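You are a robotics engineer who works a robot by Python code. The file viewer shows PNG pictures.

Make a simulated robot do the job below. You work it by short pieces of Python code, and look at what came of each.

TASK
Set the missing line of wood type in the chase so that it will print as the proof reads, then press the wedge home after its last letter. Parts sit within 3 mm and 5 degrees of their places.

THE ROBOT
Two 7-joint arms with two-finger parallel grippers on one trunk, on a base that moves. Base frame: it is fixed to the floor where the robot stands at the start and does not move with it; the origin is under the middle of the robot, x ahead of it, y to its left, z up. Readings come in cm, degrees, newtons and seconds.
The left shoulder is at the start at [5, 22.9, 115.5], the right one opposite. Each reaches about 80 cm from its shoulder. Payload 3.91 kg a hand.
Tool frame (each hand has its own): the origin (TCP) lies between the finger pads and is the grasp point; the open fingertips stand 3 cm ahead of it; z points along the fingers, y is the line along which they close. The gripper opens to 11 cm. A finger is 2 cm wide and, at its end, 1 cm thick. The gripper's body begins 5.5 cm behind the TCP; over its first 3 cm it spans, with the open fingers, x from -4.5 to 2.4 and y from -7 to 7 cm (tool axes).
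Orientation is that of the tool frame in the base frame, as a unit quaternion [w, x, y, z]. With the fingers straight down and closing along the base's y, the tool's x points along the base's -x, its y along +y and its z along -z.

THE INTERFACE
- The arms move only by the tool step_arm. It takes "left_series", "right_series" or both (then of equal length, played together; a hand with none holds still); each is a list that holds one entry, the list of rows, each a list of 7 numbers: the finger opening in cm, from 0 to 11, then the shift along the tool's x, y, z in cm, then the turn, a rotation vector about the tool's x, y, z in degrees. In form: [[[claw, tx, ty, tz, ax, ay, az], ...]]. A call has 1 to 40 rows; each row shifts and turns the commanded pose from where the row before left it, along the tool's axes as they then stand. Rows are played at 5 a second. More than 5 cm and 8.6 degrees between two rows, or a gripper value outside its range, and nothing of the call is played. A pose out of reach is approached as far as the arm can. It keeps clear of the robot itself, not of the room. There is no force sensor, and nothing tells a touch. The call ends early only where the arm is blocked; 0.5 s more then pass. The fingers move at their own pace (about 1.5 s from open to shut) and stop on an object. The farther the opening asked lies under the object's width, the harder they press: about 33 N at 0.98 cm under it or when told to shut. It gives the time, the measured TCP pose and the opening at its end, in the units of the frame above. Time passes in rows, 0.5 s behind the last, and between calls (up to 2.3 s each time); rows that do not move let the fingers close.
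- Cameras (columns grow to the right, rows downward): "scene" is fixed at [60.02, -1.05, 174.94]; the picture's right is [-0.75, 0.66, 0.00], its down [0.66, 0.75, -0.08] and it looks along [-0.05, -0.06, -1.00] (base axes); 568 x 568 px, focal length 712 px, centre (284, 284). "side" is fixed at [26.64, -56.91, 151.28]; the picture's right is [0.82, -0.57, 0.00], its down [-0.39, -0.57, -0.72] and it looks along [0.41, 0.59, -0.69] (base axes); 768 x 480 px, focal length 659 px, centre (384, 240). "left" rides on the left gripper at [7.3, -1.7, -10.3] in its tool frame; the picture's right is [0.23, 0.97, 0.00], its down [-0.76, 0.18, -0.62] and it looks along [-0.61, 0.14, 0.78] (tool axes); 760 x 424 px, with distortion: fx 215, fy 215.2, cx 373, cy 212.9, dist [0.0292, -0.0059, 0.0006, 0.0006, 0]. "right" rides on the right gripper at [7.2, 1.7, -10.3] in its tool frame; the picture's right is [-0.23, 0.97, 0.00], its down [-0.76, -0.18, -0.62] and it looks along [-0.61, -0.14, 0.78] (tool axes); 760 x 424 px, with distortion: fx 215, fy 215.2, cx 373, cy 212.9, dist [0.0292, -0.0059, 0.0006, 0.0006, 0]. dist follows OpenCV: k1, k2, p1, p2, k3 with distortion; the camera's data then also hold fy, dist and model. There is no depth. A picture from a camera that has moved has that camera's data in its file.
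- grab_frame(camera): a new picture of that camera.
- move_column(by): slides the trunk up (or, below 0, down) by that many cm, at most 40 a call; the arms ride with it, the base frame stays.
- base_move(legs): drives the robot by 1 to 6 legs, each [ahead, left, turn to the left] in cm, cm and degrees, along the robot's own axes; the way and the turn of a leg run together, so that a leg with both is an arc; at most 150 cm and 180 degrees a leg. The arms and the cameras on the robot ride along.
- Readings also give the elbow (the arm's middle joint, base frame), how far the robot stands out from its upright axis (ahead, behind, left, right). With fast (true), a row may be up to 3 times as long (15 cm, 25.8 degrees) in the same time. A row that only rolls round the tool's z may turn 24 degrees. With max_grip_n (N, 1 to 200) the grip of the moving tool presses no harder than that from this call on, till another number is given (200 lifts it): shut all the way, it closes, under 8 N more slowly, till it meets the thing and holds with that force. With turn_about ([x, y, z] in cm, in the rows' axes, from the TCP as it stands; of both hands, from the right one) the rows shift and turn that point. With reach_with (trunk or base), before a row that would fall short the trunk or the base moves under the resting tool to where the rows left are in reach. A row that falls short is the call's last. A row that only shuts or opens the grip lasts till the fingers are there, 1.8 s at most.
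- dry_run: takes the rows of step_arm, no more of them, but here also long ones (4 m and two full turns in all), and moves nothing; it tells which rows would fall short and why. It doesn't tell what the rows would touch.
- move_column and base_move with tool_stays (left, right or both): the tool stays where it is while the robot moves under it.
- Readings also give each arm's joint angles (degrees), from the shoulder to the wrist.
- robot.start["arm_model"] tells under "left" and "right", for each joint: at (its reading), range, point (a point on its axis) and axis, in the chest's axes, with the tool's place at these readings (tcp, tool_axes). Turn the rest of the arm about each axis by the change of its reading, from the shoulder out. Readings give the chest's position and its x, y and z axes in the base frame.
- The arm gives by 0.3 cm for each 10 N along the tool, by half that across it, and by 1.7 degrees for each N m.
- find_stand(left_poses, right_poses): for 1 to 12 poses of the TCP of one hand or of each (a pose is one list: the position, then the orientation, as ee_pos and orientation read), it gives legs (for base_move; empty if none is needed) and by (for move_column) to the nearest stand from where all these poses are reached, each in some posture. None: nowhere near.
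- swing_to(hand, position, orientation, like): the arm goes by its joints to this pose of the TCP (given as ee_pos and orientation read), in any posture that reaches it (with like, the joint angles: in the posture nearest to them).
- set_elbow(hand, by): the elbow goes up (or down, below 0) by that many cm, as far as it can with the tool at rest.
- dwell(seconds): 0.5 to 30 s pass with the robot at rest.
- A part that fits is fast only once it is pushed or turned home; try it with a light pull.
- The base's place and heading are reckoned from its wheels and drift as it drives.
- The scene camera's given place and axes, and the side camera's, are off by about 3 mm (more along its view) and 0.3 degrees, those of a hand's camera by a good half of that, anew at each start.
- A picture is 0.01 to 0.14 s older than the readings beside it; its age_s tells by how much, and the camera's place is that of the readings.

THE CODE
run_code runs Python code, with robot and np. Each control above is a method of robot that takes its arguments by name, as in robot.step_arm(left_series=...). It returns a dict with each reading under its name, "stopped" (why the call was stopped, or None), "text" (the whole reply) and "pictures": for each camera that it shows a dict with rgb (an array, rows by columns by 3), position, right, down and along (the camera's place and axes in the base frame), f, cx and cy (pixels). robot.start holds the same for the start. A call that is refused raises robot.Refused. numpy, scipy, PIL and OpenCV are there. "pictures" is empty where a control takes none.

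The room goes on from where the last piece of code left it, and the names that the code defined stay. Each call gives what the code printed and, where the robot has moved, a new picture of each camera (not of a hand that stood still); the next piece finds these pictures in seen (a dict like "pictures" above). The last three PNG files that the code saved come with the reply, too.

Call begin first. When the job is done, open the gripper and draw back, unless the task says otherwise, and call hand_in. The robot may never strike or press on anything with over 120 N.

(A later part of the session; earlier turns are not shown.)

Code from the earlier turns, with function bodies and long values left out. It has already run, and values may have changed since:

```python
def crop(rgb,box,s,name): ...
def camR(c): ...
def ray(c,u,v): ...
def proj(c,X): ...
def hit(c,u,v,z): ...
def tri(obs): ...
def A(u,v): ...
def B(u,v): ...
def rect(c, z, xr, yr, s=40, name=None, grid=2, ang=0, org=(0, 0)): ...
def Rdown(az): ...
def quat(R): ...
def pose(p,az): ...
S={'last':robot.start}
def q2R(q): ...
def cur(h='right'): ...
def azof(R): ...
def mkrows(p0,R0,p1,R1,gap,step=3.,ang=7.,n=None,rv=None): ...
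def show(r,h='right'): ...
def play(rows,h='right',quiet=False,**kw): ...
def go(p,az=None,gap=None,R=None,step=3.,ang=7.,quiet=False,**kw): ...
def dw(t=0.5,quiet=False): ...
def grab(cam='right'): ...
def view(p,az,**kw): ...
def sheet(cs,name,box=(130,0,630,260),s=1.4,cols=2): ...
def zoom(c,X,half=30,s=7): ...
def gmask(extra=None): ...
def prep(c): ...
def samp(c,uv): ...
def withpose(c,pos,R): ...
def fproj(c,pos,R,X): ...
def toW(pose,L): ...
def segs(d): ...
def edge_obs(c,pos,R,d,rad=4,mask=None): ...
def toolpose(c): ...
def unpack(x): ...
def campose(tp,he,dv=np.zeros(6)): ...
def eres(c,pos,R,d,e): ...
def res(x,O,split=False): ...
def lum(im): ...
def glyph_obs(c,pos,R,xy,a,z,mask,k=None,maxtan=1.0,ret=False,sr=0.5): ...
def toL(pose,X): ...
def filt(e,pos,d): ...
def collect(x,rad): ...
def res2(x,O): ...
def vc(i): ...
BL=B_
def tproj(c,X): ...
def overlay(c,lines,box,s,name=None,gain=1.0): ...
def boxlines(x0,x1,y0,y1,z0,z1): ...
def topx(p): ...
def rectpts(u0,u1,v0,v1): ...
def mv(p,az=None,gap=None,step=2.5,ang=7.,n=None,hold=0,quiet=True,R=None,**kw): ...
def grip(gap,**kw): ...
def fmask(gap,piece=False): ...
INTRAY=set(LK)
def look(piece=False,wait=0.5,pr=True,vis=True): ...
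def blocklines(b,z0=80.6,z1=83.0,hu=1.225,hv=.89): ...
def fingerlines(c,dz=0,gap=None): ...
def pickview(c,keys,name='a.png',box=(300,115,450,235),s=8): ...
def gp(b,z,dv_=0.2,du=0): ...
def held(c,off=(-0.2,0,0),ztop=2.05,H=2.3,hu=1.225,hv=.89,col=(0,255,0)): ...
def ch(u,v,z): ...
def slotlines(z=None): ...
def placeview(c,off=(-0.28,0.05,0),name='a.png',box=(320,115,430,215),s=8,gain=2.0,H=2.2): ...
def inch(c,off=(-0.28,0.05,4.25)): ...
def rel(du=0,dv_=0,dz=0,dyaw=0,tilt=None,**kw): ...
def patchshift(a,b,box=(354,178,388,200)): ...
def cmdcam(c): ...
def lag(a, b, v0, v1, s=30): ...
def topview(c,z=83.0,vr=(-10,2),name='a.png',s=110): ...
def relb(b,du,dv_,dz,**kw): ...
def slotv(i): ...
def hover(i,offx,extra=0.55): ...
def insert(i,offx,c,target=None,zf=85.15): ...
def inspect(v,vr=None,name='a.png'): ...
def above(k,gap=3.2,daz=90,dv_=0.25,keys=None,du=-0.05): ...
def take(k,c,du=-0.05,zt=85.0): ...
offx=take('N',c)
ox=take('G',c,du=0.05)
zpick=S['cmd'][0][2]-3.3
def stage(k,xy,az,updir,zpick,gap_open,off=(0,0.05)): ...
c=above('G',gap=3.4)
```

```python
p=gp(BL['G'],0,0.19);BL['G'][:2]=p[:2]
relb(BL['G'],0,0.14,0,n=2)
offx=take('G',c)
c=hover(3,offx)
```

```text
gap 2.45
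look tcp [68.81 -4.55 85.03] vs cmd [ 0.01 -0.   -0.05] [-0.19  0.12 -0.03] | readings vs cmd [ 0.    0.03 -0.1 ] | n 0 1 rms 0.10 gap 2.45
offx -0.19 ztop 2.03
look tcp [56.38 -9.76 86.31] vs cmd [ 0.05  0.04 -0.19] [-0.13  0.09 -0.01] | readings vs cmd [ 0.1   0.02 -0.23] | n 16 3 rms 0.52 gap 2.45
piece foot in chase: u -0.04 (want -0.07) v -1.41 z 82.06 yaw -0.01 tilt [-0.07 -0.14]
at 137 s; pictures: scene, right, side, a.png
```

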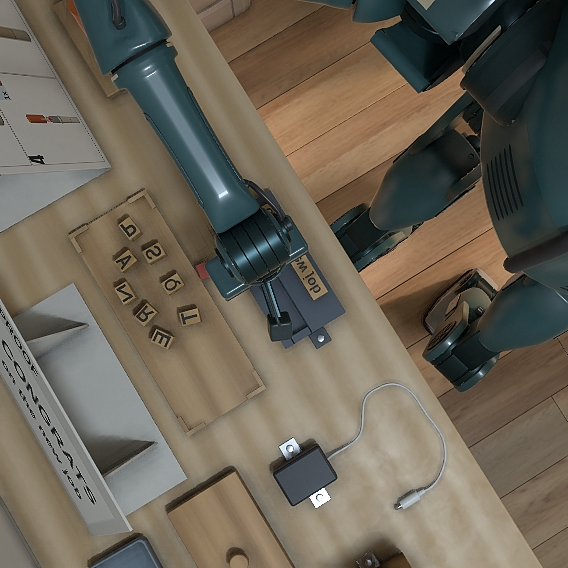

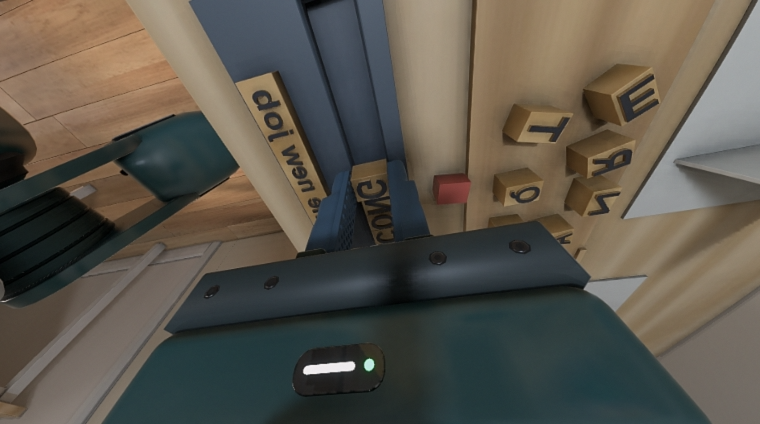

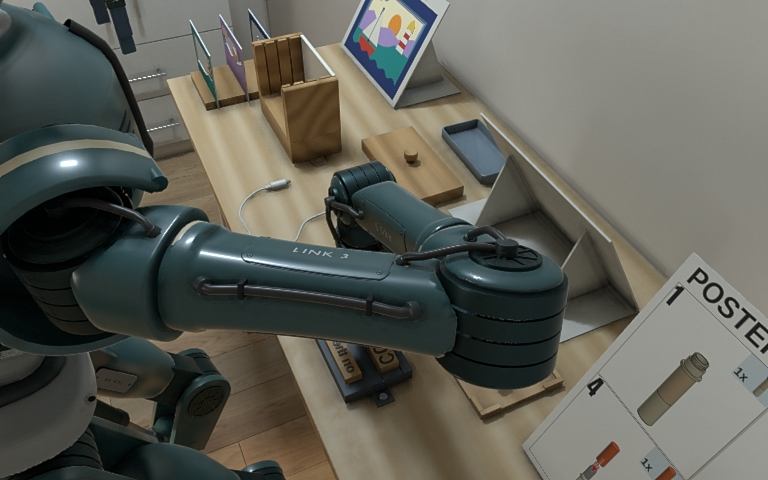

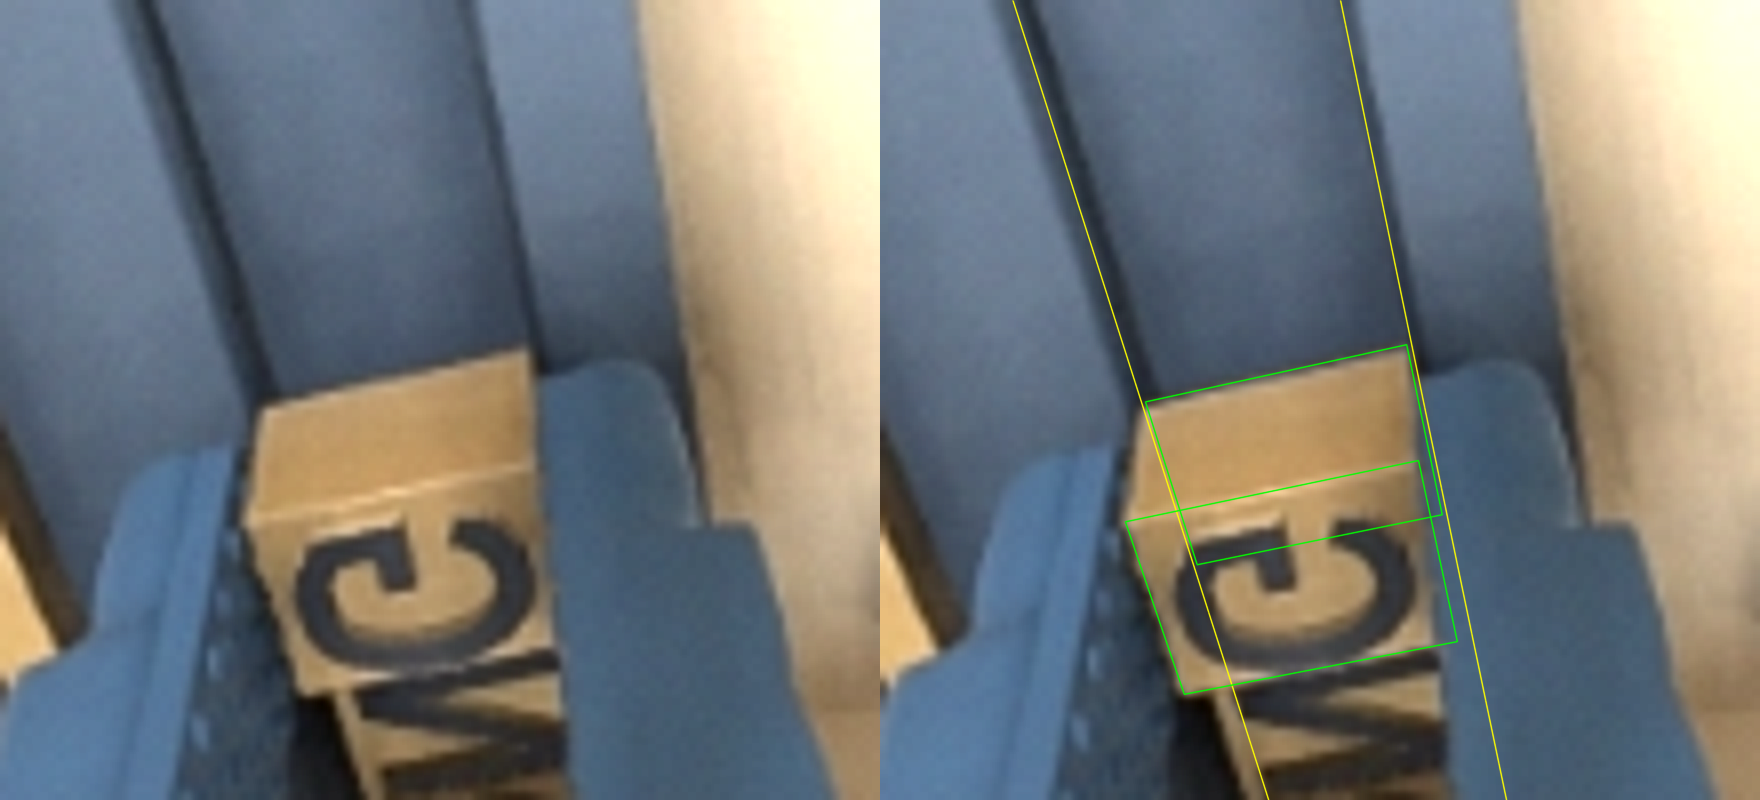

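```python
if insert(3,-0.23,c,zf=85.22):
    c=inspect(slotv(3),name='b.png')
    c=above('R',gap=3.4,keys='REZQ')
```

```text
piece foot in chase: u -0.04 (want -0.07) v -1.45 z 82.06 yaw -0.01 tilt [-0.07 -0.14]
look tcp [56.27 -9.71 86.2 ] vs cmd [-0.04  0.08 -0.1 ] [-0.04 -0.02 -0.06] | readings vs cmd [ 0.02  0.1  -0.05] | n 16 2 rms 0.43 gap 2.45
piece foot in chase: u -0.15 (want -0.07) v -1.42 z 81.95 yaw -0.06 tilt [ 0.02 -0.03]
look tcp [56.3  -9.73 85.25] vs cmd [-0.02  0.06 -0.17] [-0.15 -0.01 -0.01] | readings vs cmd [-0.11 -0.03 -0.21] | n 15 1 rms 0.24 gap 2.45
piece foot in chase: u -0.12 (want -0.07) v -1.44 z 81.01 yaw -0.01 tilt [ 0.03 -0.15]
shift in grip [ 0.   -0.01  0.98]
look tcp [ 56.18 -10.32  85.35] vs cmd [-0.02  0.1  -0.07] [-0.1  -0.08 -0.05] | readings vs cmd [-0.02  0.06 -0.14] | n 19 1 rms 0.20 gap 2.45
piece foot in chase: u -0.13 (want -0.07) v -2.04 z 81.10 yaw -0.05 tilt [ 0.1  -0.08]
shift in grip [-0. -0.  1.]
gap 3.12
look tcp [ 53.56 -16.4   87.41] vs cmd [ 0.03  0.07 -0.19] [-0.13 -0.   -0.04] | readings vs cmd [ 0.03  0.08 -0.18] | n 19 2 rms 0.27 gap 3.12
mv [ 71.48 -14.7   86.45] err [-0.09  0.02 -0.08] [-0.26  0.23 -0.3 ] gap 3.43 j7 -46.3 elb [52.24, -34.65, 116.81]
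look tcp [ 71.48 -14.73  86.36] vs cmd [ 0.   -0.03 -0.09] [-0.11  0.12 -0.23] | readings vs cmd [-0.01 -0.   -0.1 ] | n 0 3 rms 0.32 gap 3.43
tcp in block frame [-0.05  0.22 86.36]
at 149 s; pictures: scene, right, side, b.png, a.png
```

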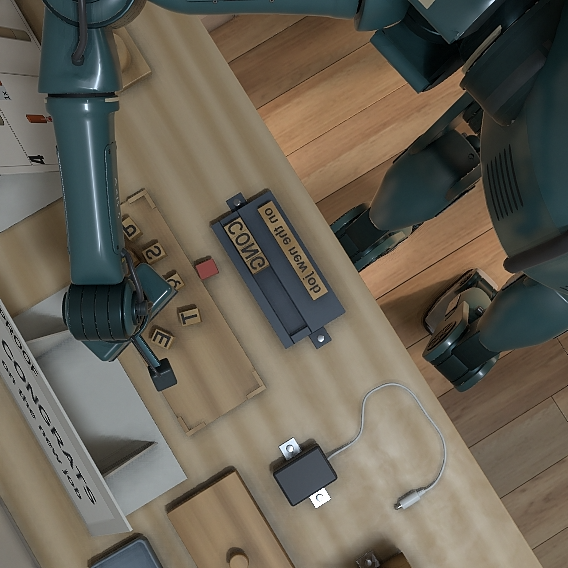

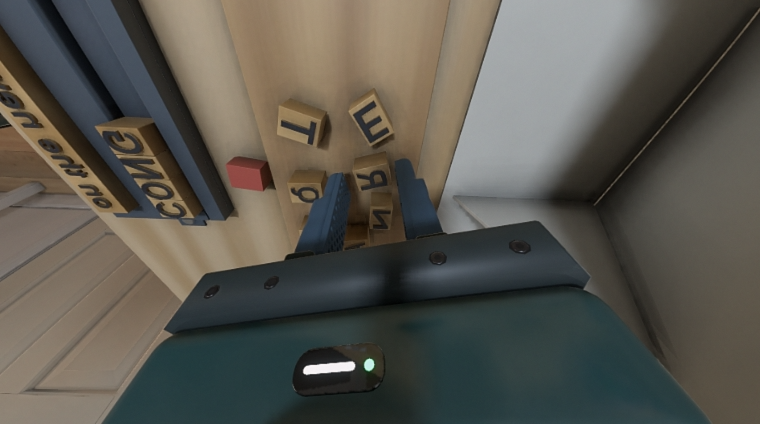

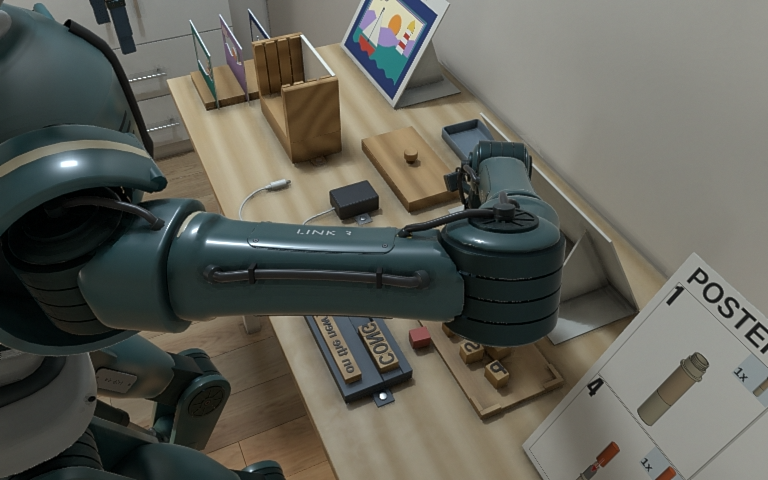

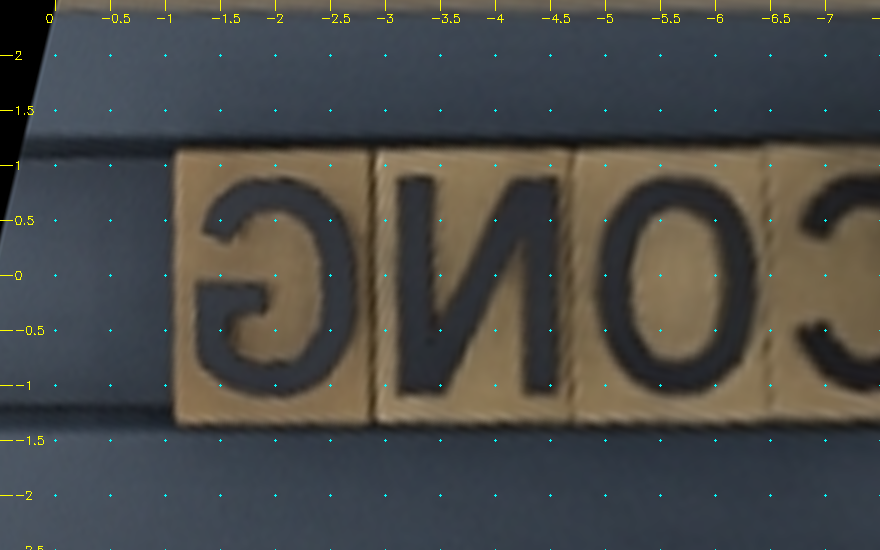

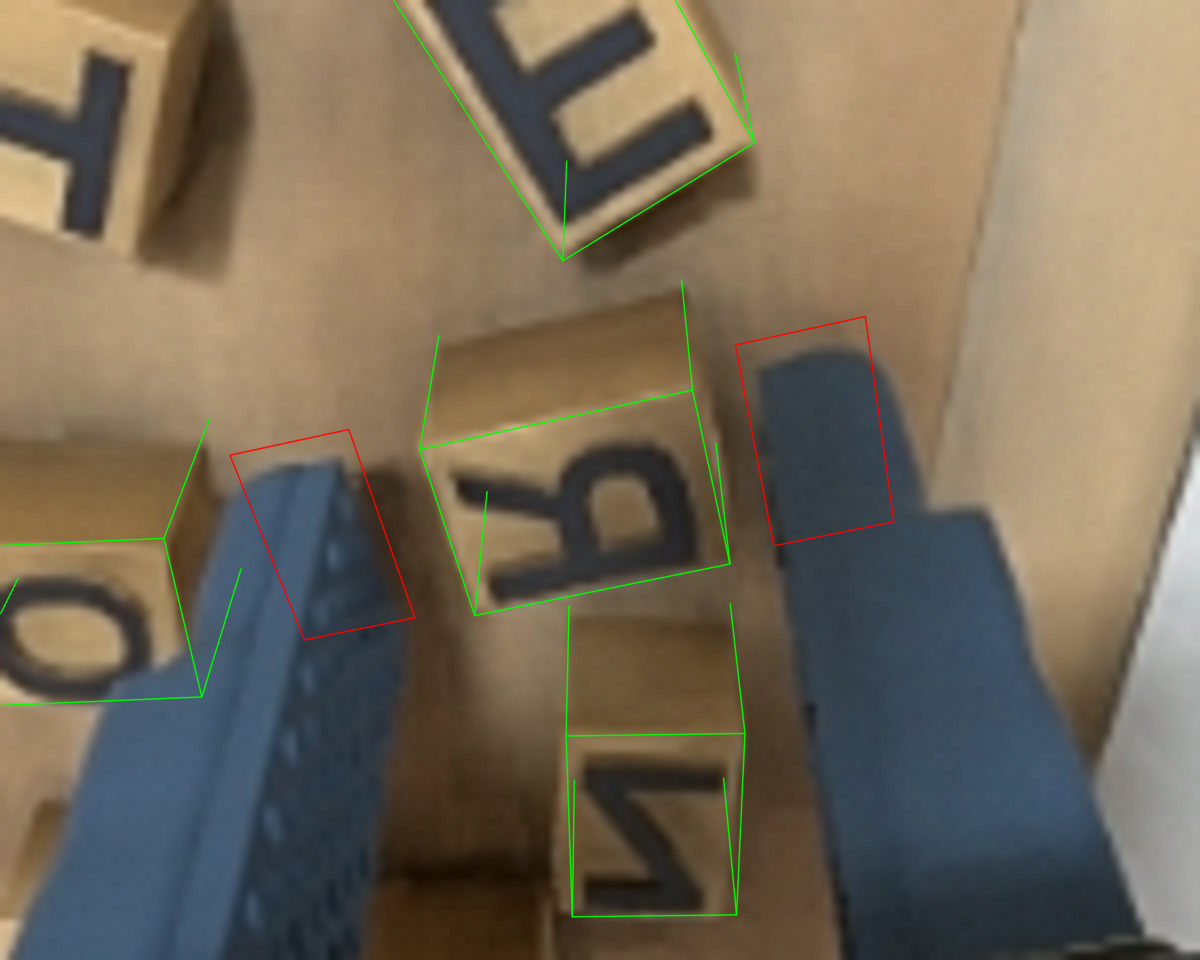

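```python
offx=take('R',c)
c=hover(4,offx)
```

```text
gap 2.46
look tcp [ 71.49 -14.69  85.  ] vs cmd [ 0.01  0.01 -0.09] [-0.13  0.12 -0.12] | readings vs cmd [-0.03 -0.   -0.11] | n 0 1 rms 0.10 gap 2.46
offx -0.26 ztop 2.00
look tcp [56.62 -7.91 86.36] vs cmd [-0.03  0.04 -0.14] [-0.03  0.17 -0.22] | readings vs cmd [-0.02  0.03 -0.19] | n 24 1 rms 0.27 gap 2.46
piece foot in chase: u -0.12 (want -0.07) v 0.38 z 82.11 yaw -0.22 tilt [-0.17 -0.06]
at 156 s; pictures: scene, right, side, a.png
```

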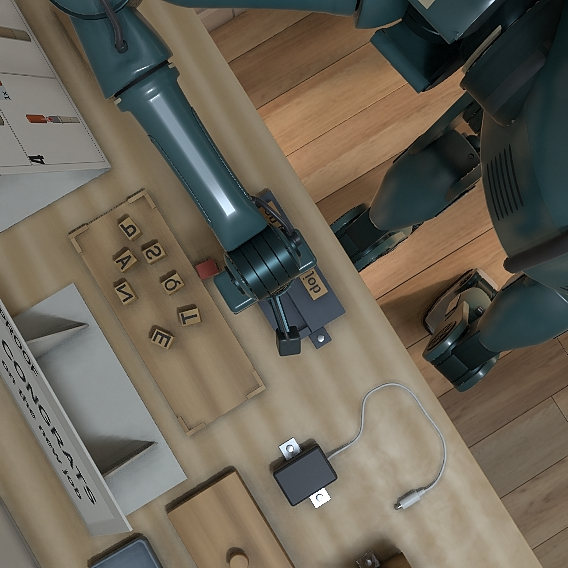

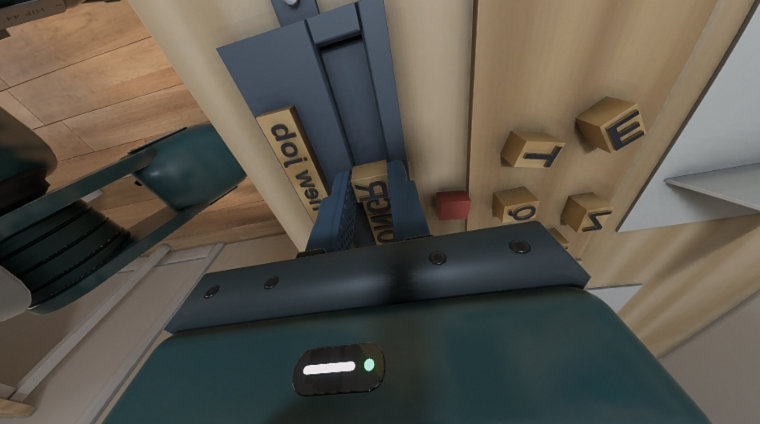

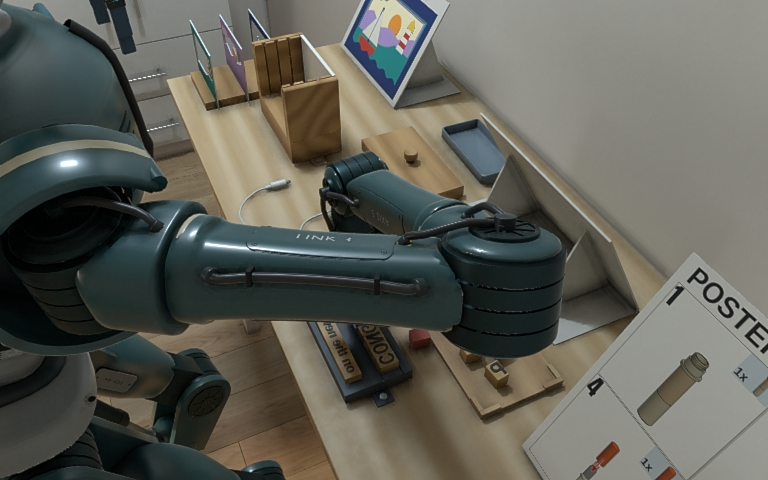

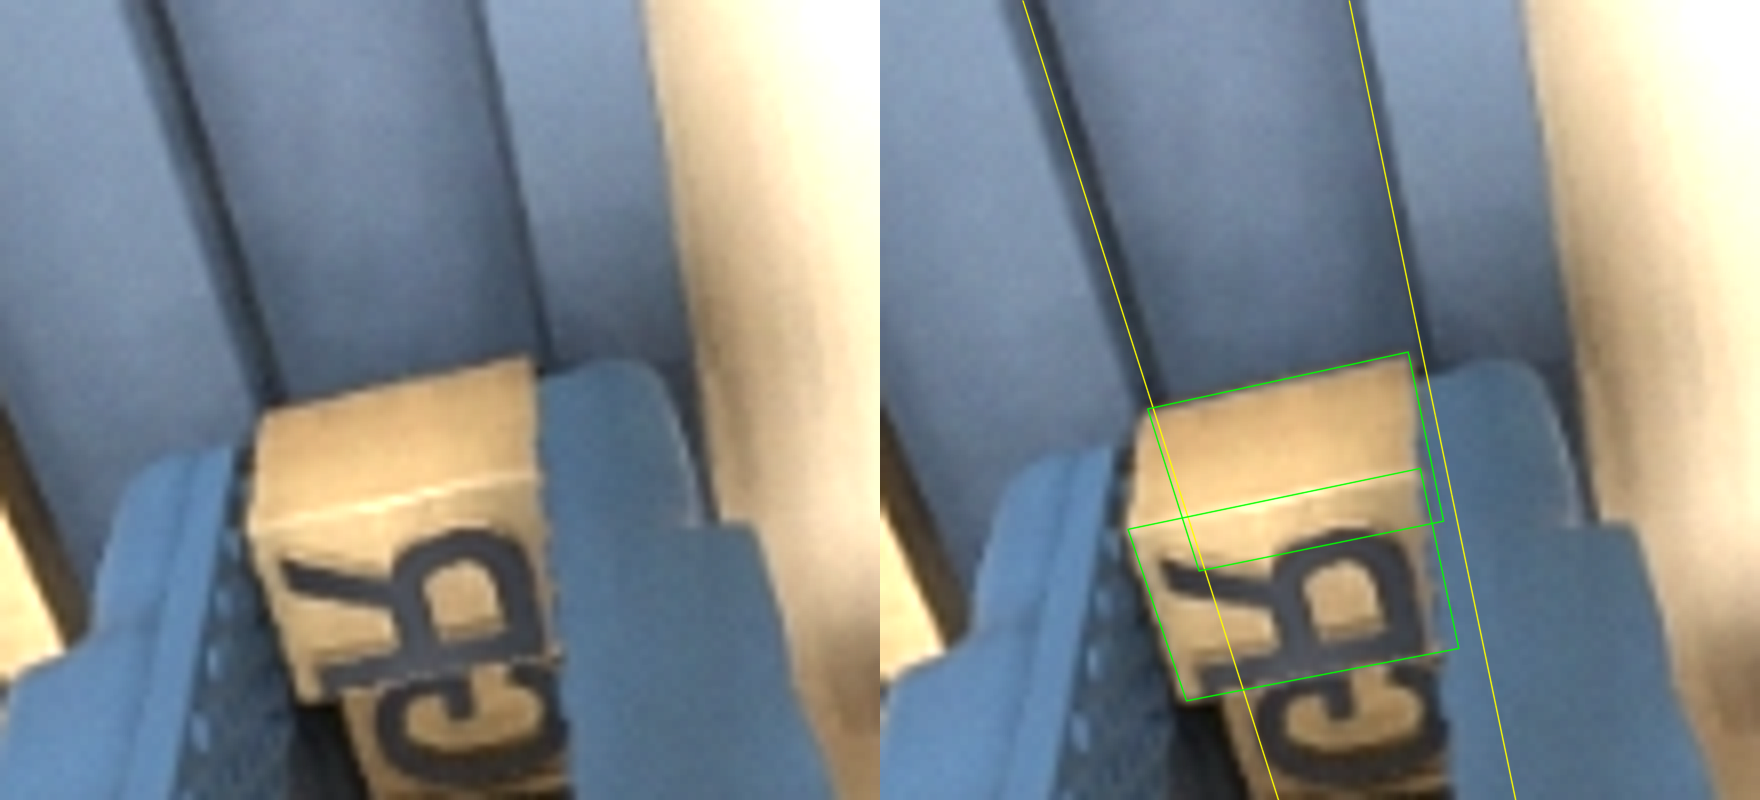

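```python
if insert(4,-0.29,c,zf=85.22):
    c=inspect(slotv(4),name='b.png')
    c=above('A',gap=2.7,daz=0,dv_=0.05,du=0,keys='ASZP')
```

```text
piece foot in chase: u -0.12 (want -0.07) v 0.36 z 82.11 yaw -0.22 tilt [-0.17 -0.06]
look tcp [56.64 -7.91 86.22] vs cmd [-0.05  0.04 -0.08] [-0.02  0.17 -0.23] | readings vs cmd [-0.02 -0.   -0.02] | n 24 1 rms 0.28 gap 2.46
piece foot in chase: u -0.10 (want -0.07) v 0.35 z 81.97 yaw -0.23 tilt [-0.17 -0.05]
look tcp [56.66 -7.9  85.28] vs cmd [-0.02  0.06 -0.14] [-0.08  0.21 -0.22] | readings vs cmd [-0.01  0.01 -0.13] | n 23 1 rms 0.28 gap 2.46
piece foot in chase: u -0.08 (want -0.07) v 0.37 z 81.03 yaw -0.22 tilt [-0.2  -0.12]
shift in grip [0.01 0.01 0.99]
look tcp [56.58 -8.53 85.29] vs cmd [ 0.    0.06 -0.13] [ 0.01  0.24 -0.19] | readings vs cmd [-0.06  0.08 -0.08] | n 21 1 rms 0.25 gap 2.46
piece foot in chase: u -0.06 (want -0.07) v -0.27 z 81.04 yaw -0.19 tilt [-0.23 -0.03]
shift in grip [ 0.   -0.01  0.99]
gap 3.12
look tcp [ 53.81 -14.58  87.47] vs cmd [-0.03  0.11 -0.13] [-0.1   0.24 -0.21] | readings vs cmd [-0.03  0.23 -0.1 ] | n 18 2 rms 0.25 gap 3.12
mv [ 69.04 -22.06  86.45] err [ 0.02 -0.04 -0.18] [-0.46  0.23 -0.43] gap 2.75 j7 -135.8 elb [47.68, -38.8, 117.5]
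look tcp [ 69.06 -22.14  86.34] vs cmd [ 0.02 -0.08 -0.11] [-0.33  0.13 -0.45] | readings vs cmd [-0.02 -0.04 -0.12] | n 1 4 rms 0.64 gap 2.75
tcp in block frame [-0.02  0.13 86.34]
at 170 s; pictures: scene, right, side, b.png, a.png
```

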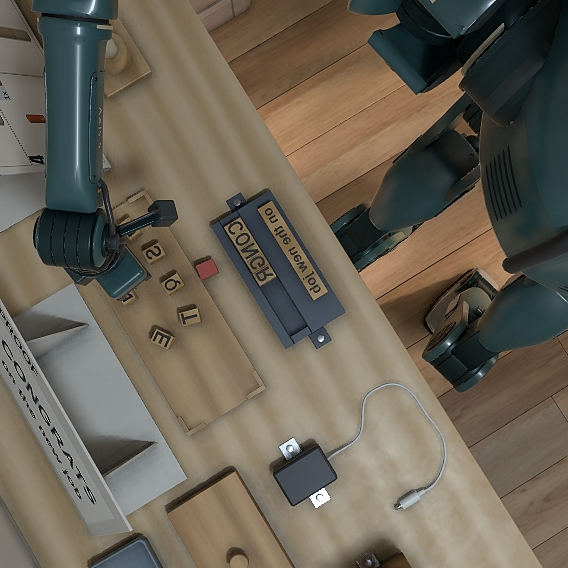

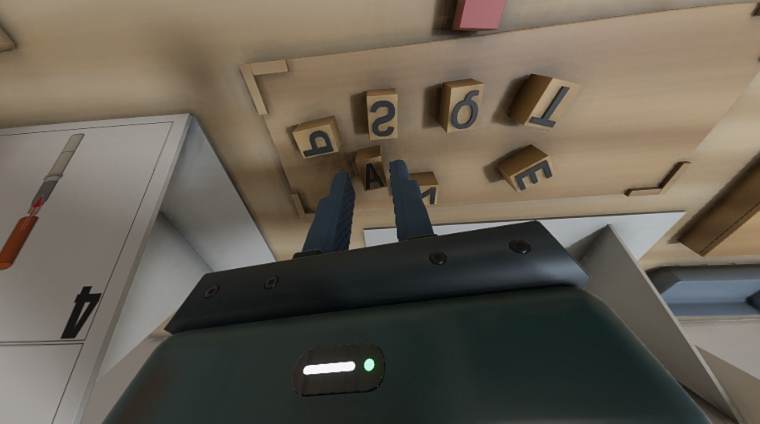

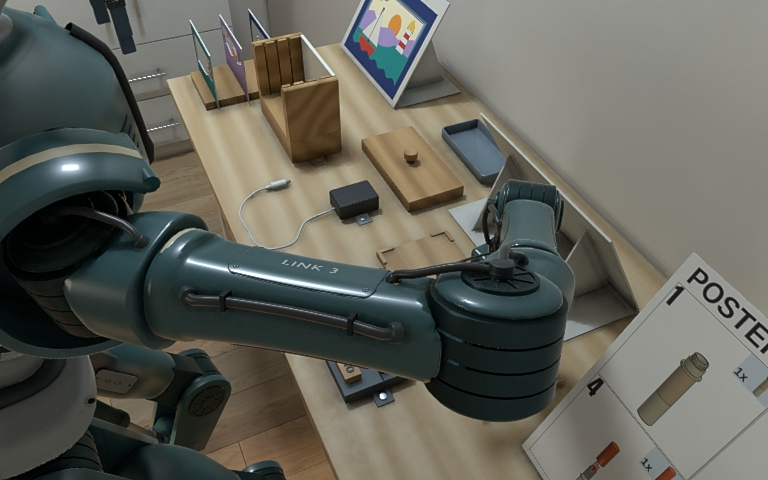

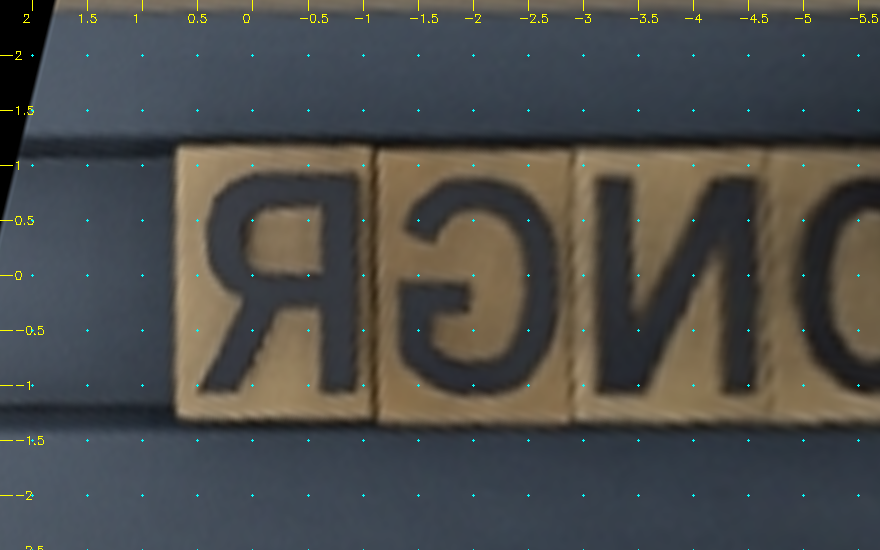

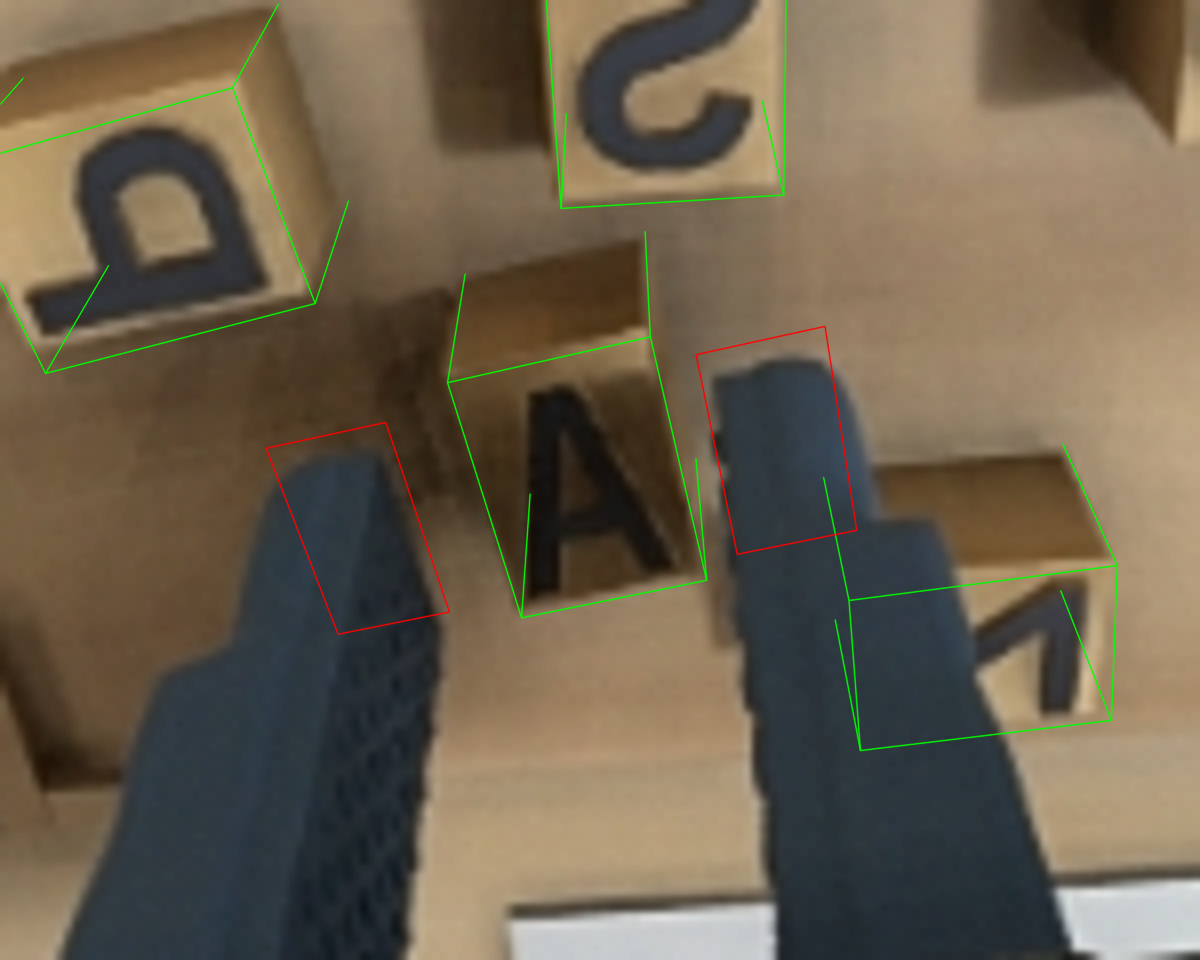

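```python
take('A',c,du=0)
zpick=S['cmd'][0][2]-3.3
stage('A',(69,-4.5),80,80,zpick,2.7,(0.03,0.05))
c=above('A',gap=3.4)
```

```text
gap 1.74
look tcp [ 68.99 -22.09  84.96] vs cmd [-0.04 -0.03 -0.15] [-0.29  0.22 -0.4 ] | readings vs cmd [-0.08  0.07 -0.19] | n 0 3 rms 1.16 gap 1.74
offx -0.08 ztop 1.96
look tcp [68.97 -4.47 85.07] vs cmd [-0.03  0.03 -0.02] [-0.1   0.13  0.07] | readings vs cmd [-0.04  0.05 -0.03] | n 0 0 rms 0.00 gap 1.74
gap 2.7
[np.float64(69.02071207992354), np.float64(-4.4512151757991685), 80.07505773676093]
mv [68.77 -4.46 86.45] err [-0.1  -0.07 -0.26] [-0.11  0.01 -0.06] gap 3.42 j7 -103.5 elb [55.92, -28.53, 117.34]
look tcp [68.69 -4.51 86.35] vs cmd [-0.08 -0.05 -0.1 ] [-0.07 -0.05 -0.1 ] | readings vs cmd [-0.04 -0.06 -0.15] | n 0 1 rms 0.14 gap 3.42
tcp in block frame [-0.11  0.32 86.35]
at 186 s; pictures: scene, right, side, a.png
```

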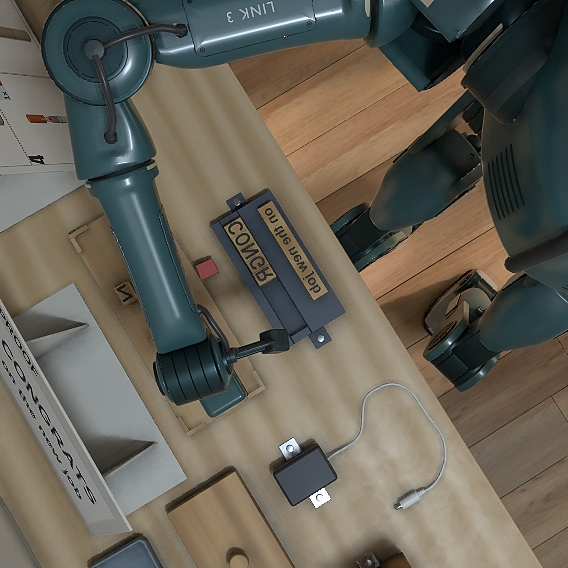

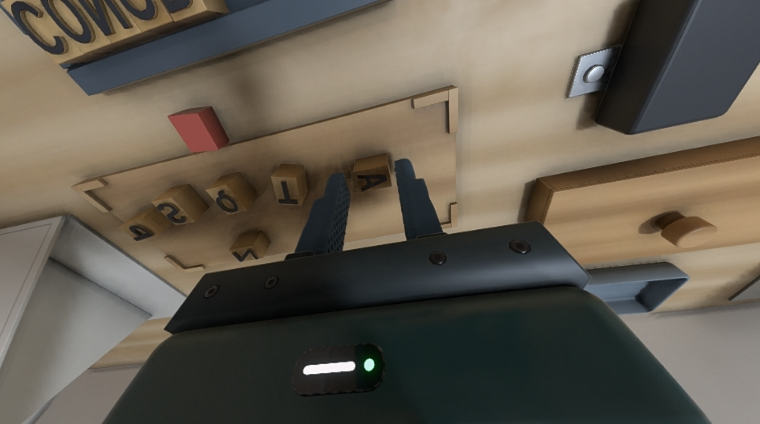

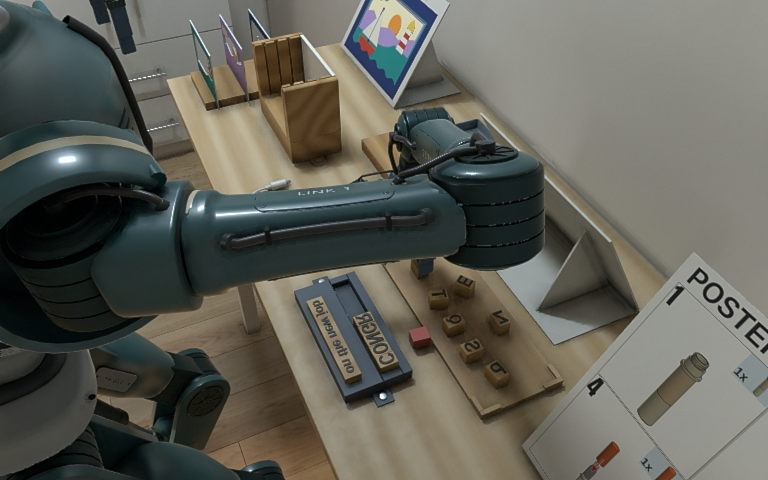

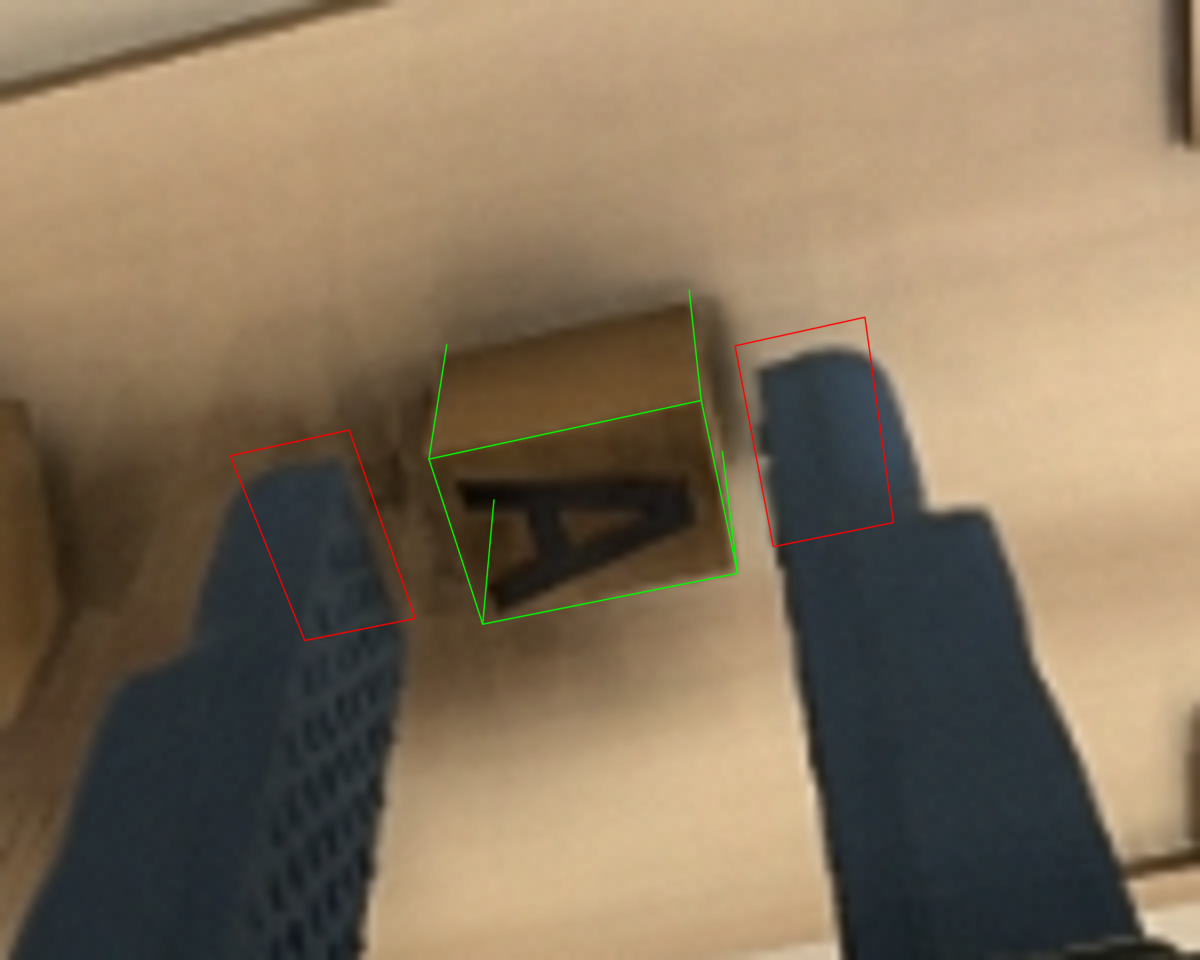

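```python
offx=take('A',c)
c=hover(5,offx)
```

```text
gap 2.46
look tcp [68.68 -4.42 84.92] vs cmd [-0.09 -0.   -0.18] [-0.07  0.01 -0.07] | readings vs cmd [-0.09 -0.01 -0.24] | n 0 1 rms 0.13 gap 2.46
offx -0.34 ztop 1.92
look tcp [56.95 -6.06 86.32] vs cmd [-0.01  0.04 -0.18] [-0.15  0.16 -0.21] | readings vs cmd [-0.02  0.03 -0.17] | n 12 1 rms 0.23 gap 2.46
piece foot in chase: u -0.10 (want -0.07) v 2.17 z 82.07 yaw -0.21 tilt [-0.13 -0.18]
at 194 s; pictures: scene, right, side, a.png
```

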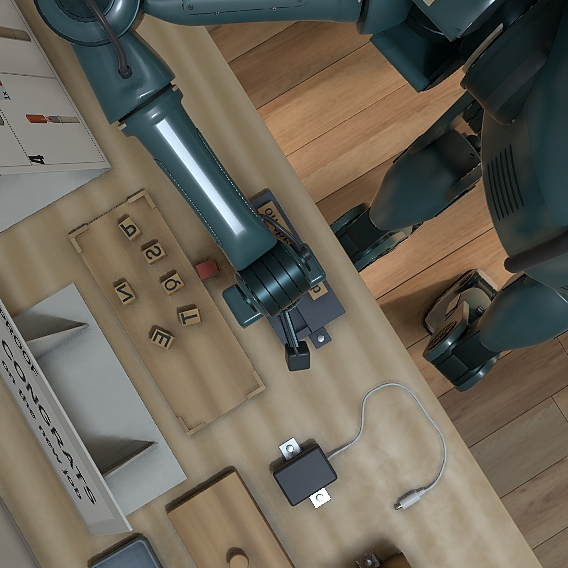

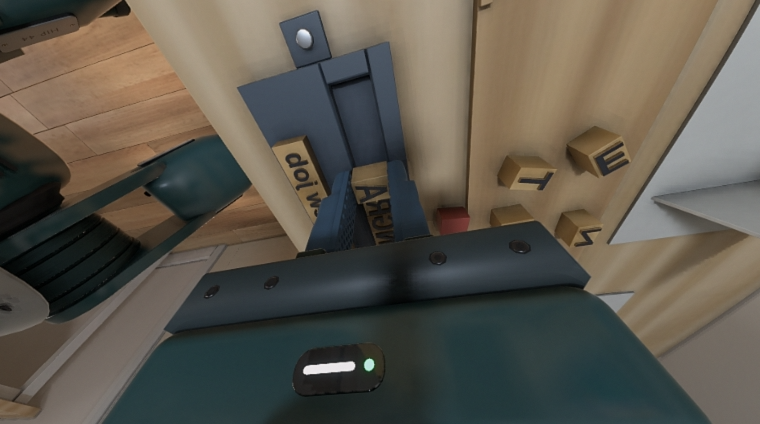

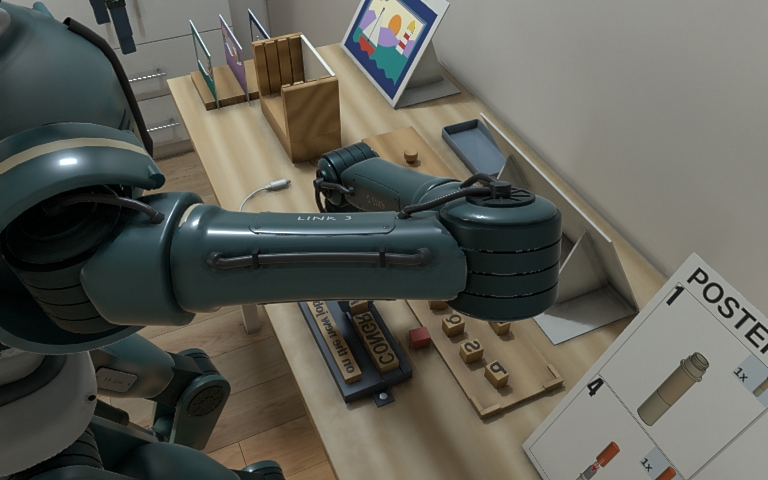

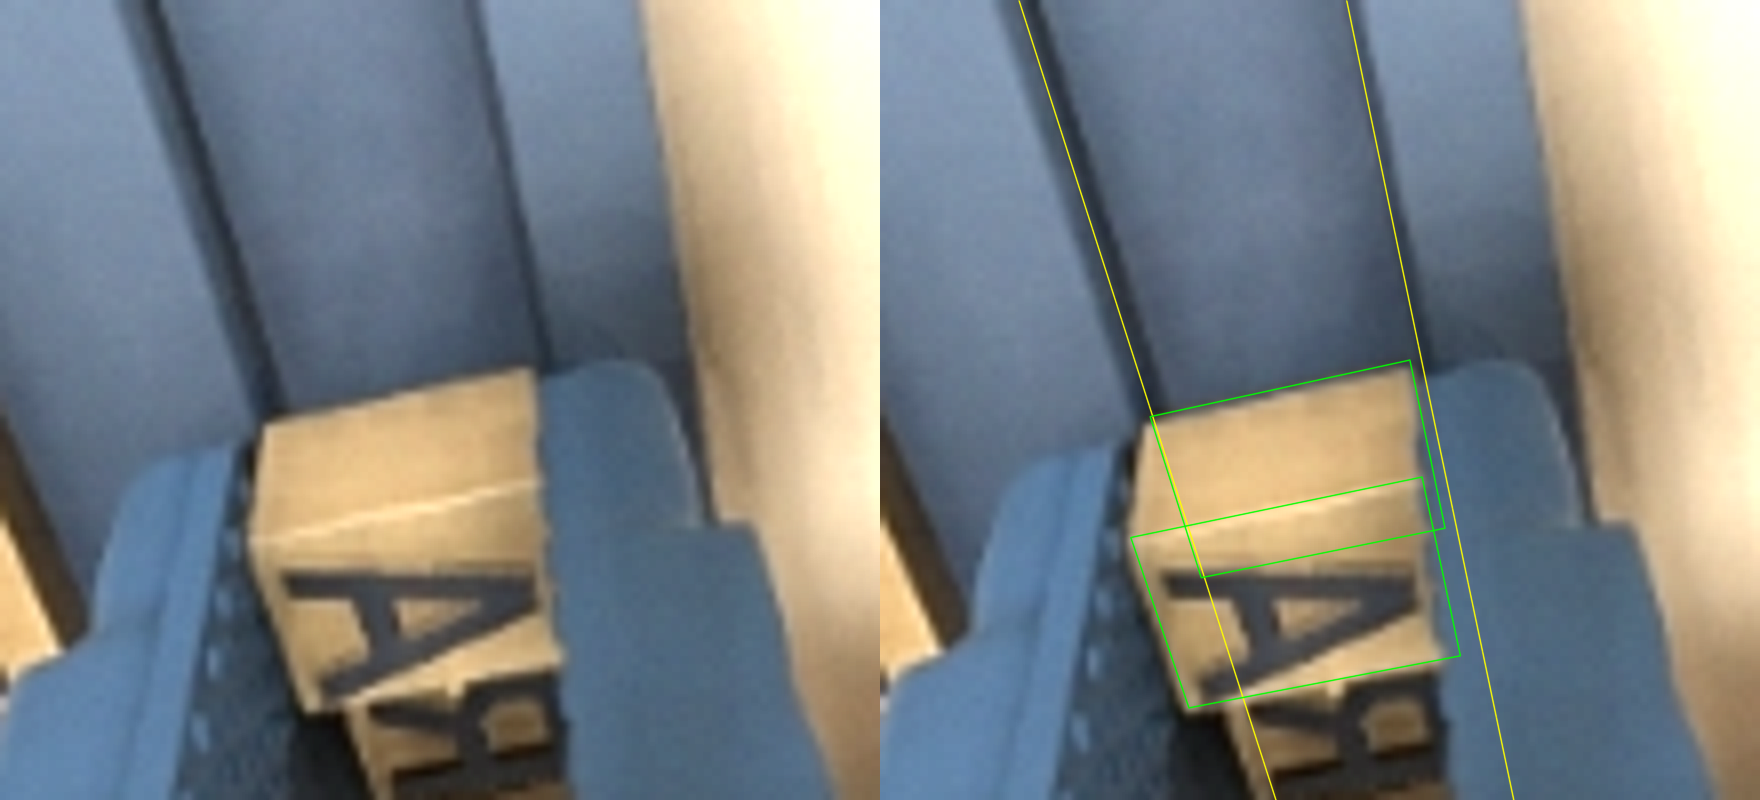

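```python
if insert(5,-0.37,c,zf=85.18):
    c=inspect(slotv(5),name='b.png')
    c=above('T',gap=3.25,keys='TEQ',du=-0.1)
```

```text
piece foot in chase: u -0.10 (want -0.07) v 2.14 z 82.07 yaw -0.21 tilt [-0.13 -0.18]
look tcp [56.96 -6.06 86.12] vs cmd [-0.02  0.05 -0.18] [-0.17  0.18 -0.26] | readings vs cmd [-0.03  0.07 -0.19] | n 12 1 rms 0.23 gap 2.46
piece foot in chase: u -0.09 (want -0.07) v 2.15 z 81.87 yaw -0.26 tilt [-0.15 -0.2 ]
look tcp [56.93 -6.07 85.19] vs cmd [-0.05  0.03 -0.23] [-0.19  0.15 -0.19] | readings vs cmd [-0.01 -0.02 -0.16] | n 12 1 rms 0.18 gap 2.46
piece foot in chase: u -0.12 (want -0.07) v 2.13 z 80.95 yaw -0.19 tilt [-0.12 -0.21]
shift in grip [ 0.02 -0.    1.  ]
look tcp [56.87 -6.61 85.18] vs cmd [-0.01  0.1  -0.24] [-0.17  0.15 -0.22] | readings vs cmd [-0.02  0.15 -0.19] | n 25 1 rms 0.36 gap 2.46
piece foot in chase: u -0.09 (want -0.07) v 1.59 z 80.93 yaw -0.21 tilt [-0.12 -0.19]
shift in grip [0.02 0.03 0.99]
gap 3.12
look tcp [ 54.08 -12.78  87.44] vs cmd [-0.05  0.13 -0.16] [-0.15  0.17 -0.22] | readings vs cmd [-0.02  0.11 -0.14] | n 18 2 rms 0.58 gap 3.12
mv [ 67.51 -10.66  86.45] err [-0.12 -0.17 -0.32] [-0.4   0.43  0.01] gap 3.23 j7 -2.6 elb [52.87, -34.09, 116.99]
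look tcp [ 67.46 -10.65  86.22] vs cmd [-0.05  0.01 -0.23] [-0.19  0.31 -0.03] | readings vs cmd [-0.07 -0.1  -0.33] | n 9 1 rms 0.22 gap 3.23
tcp in block frame [-0.15  0.24 86.22]
at 206 s; pictures: scene, right, side, b.png, a.png
```

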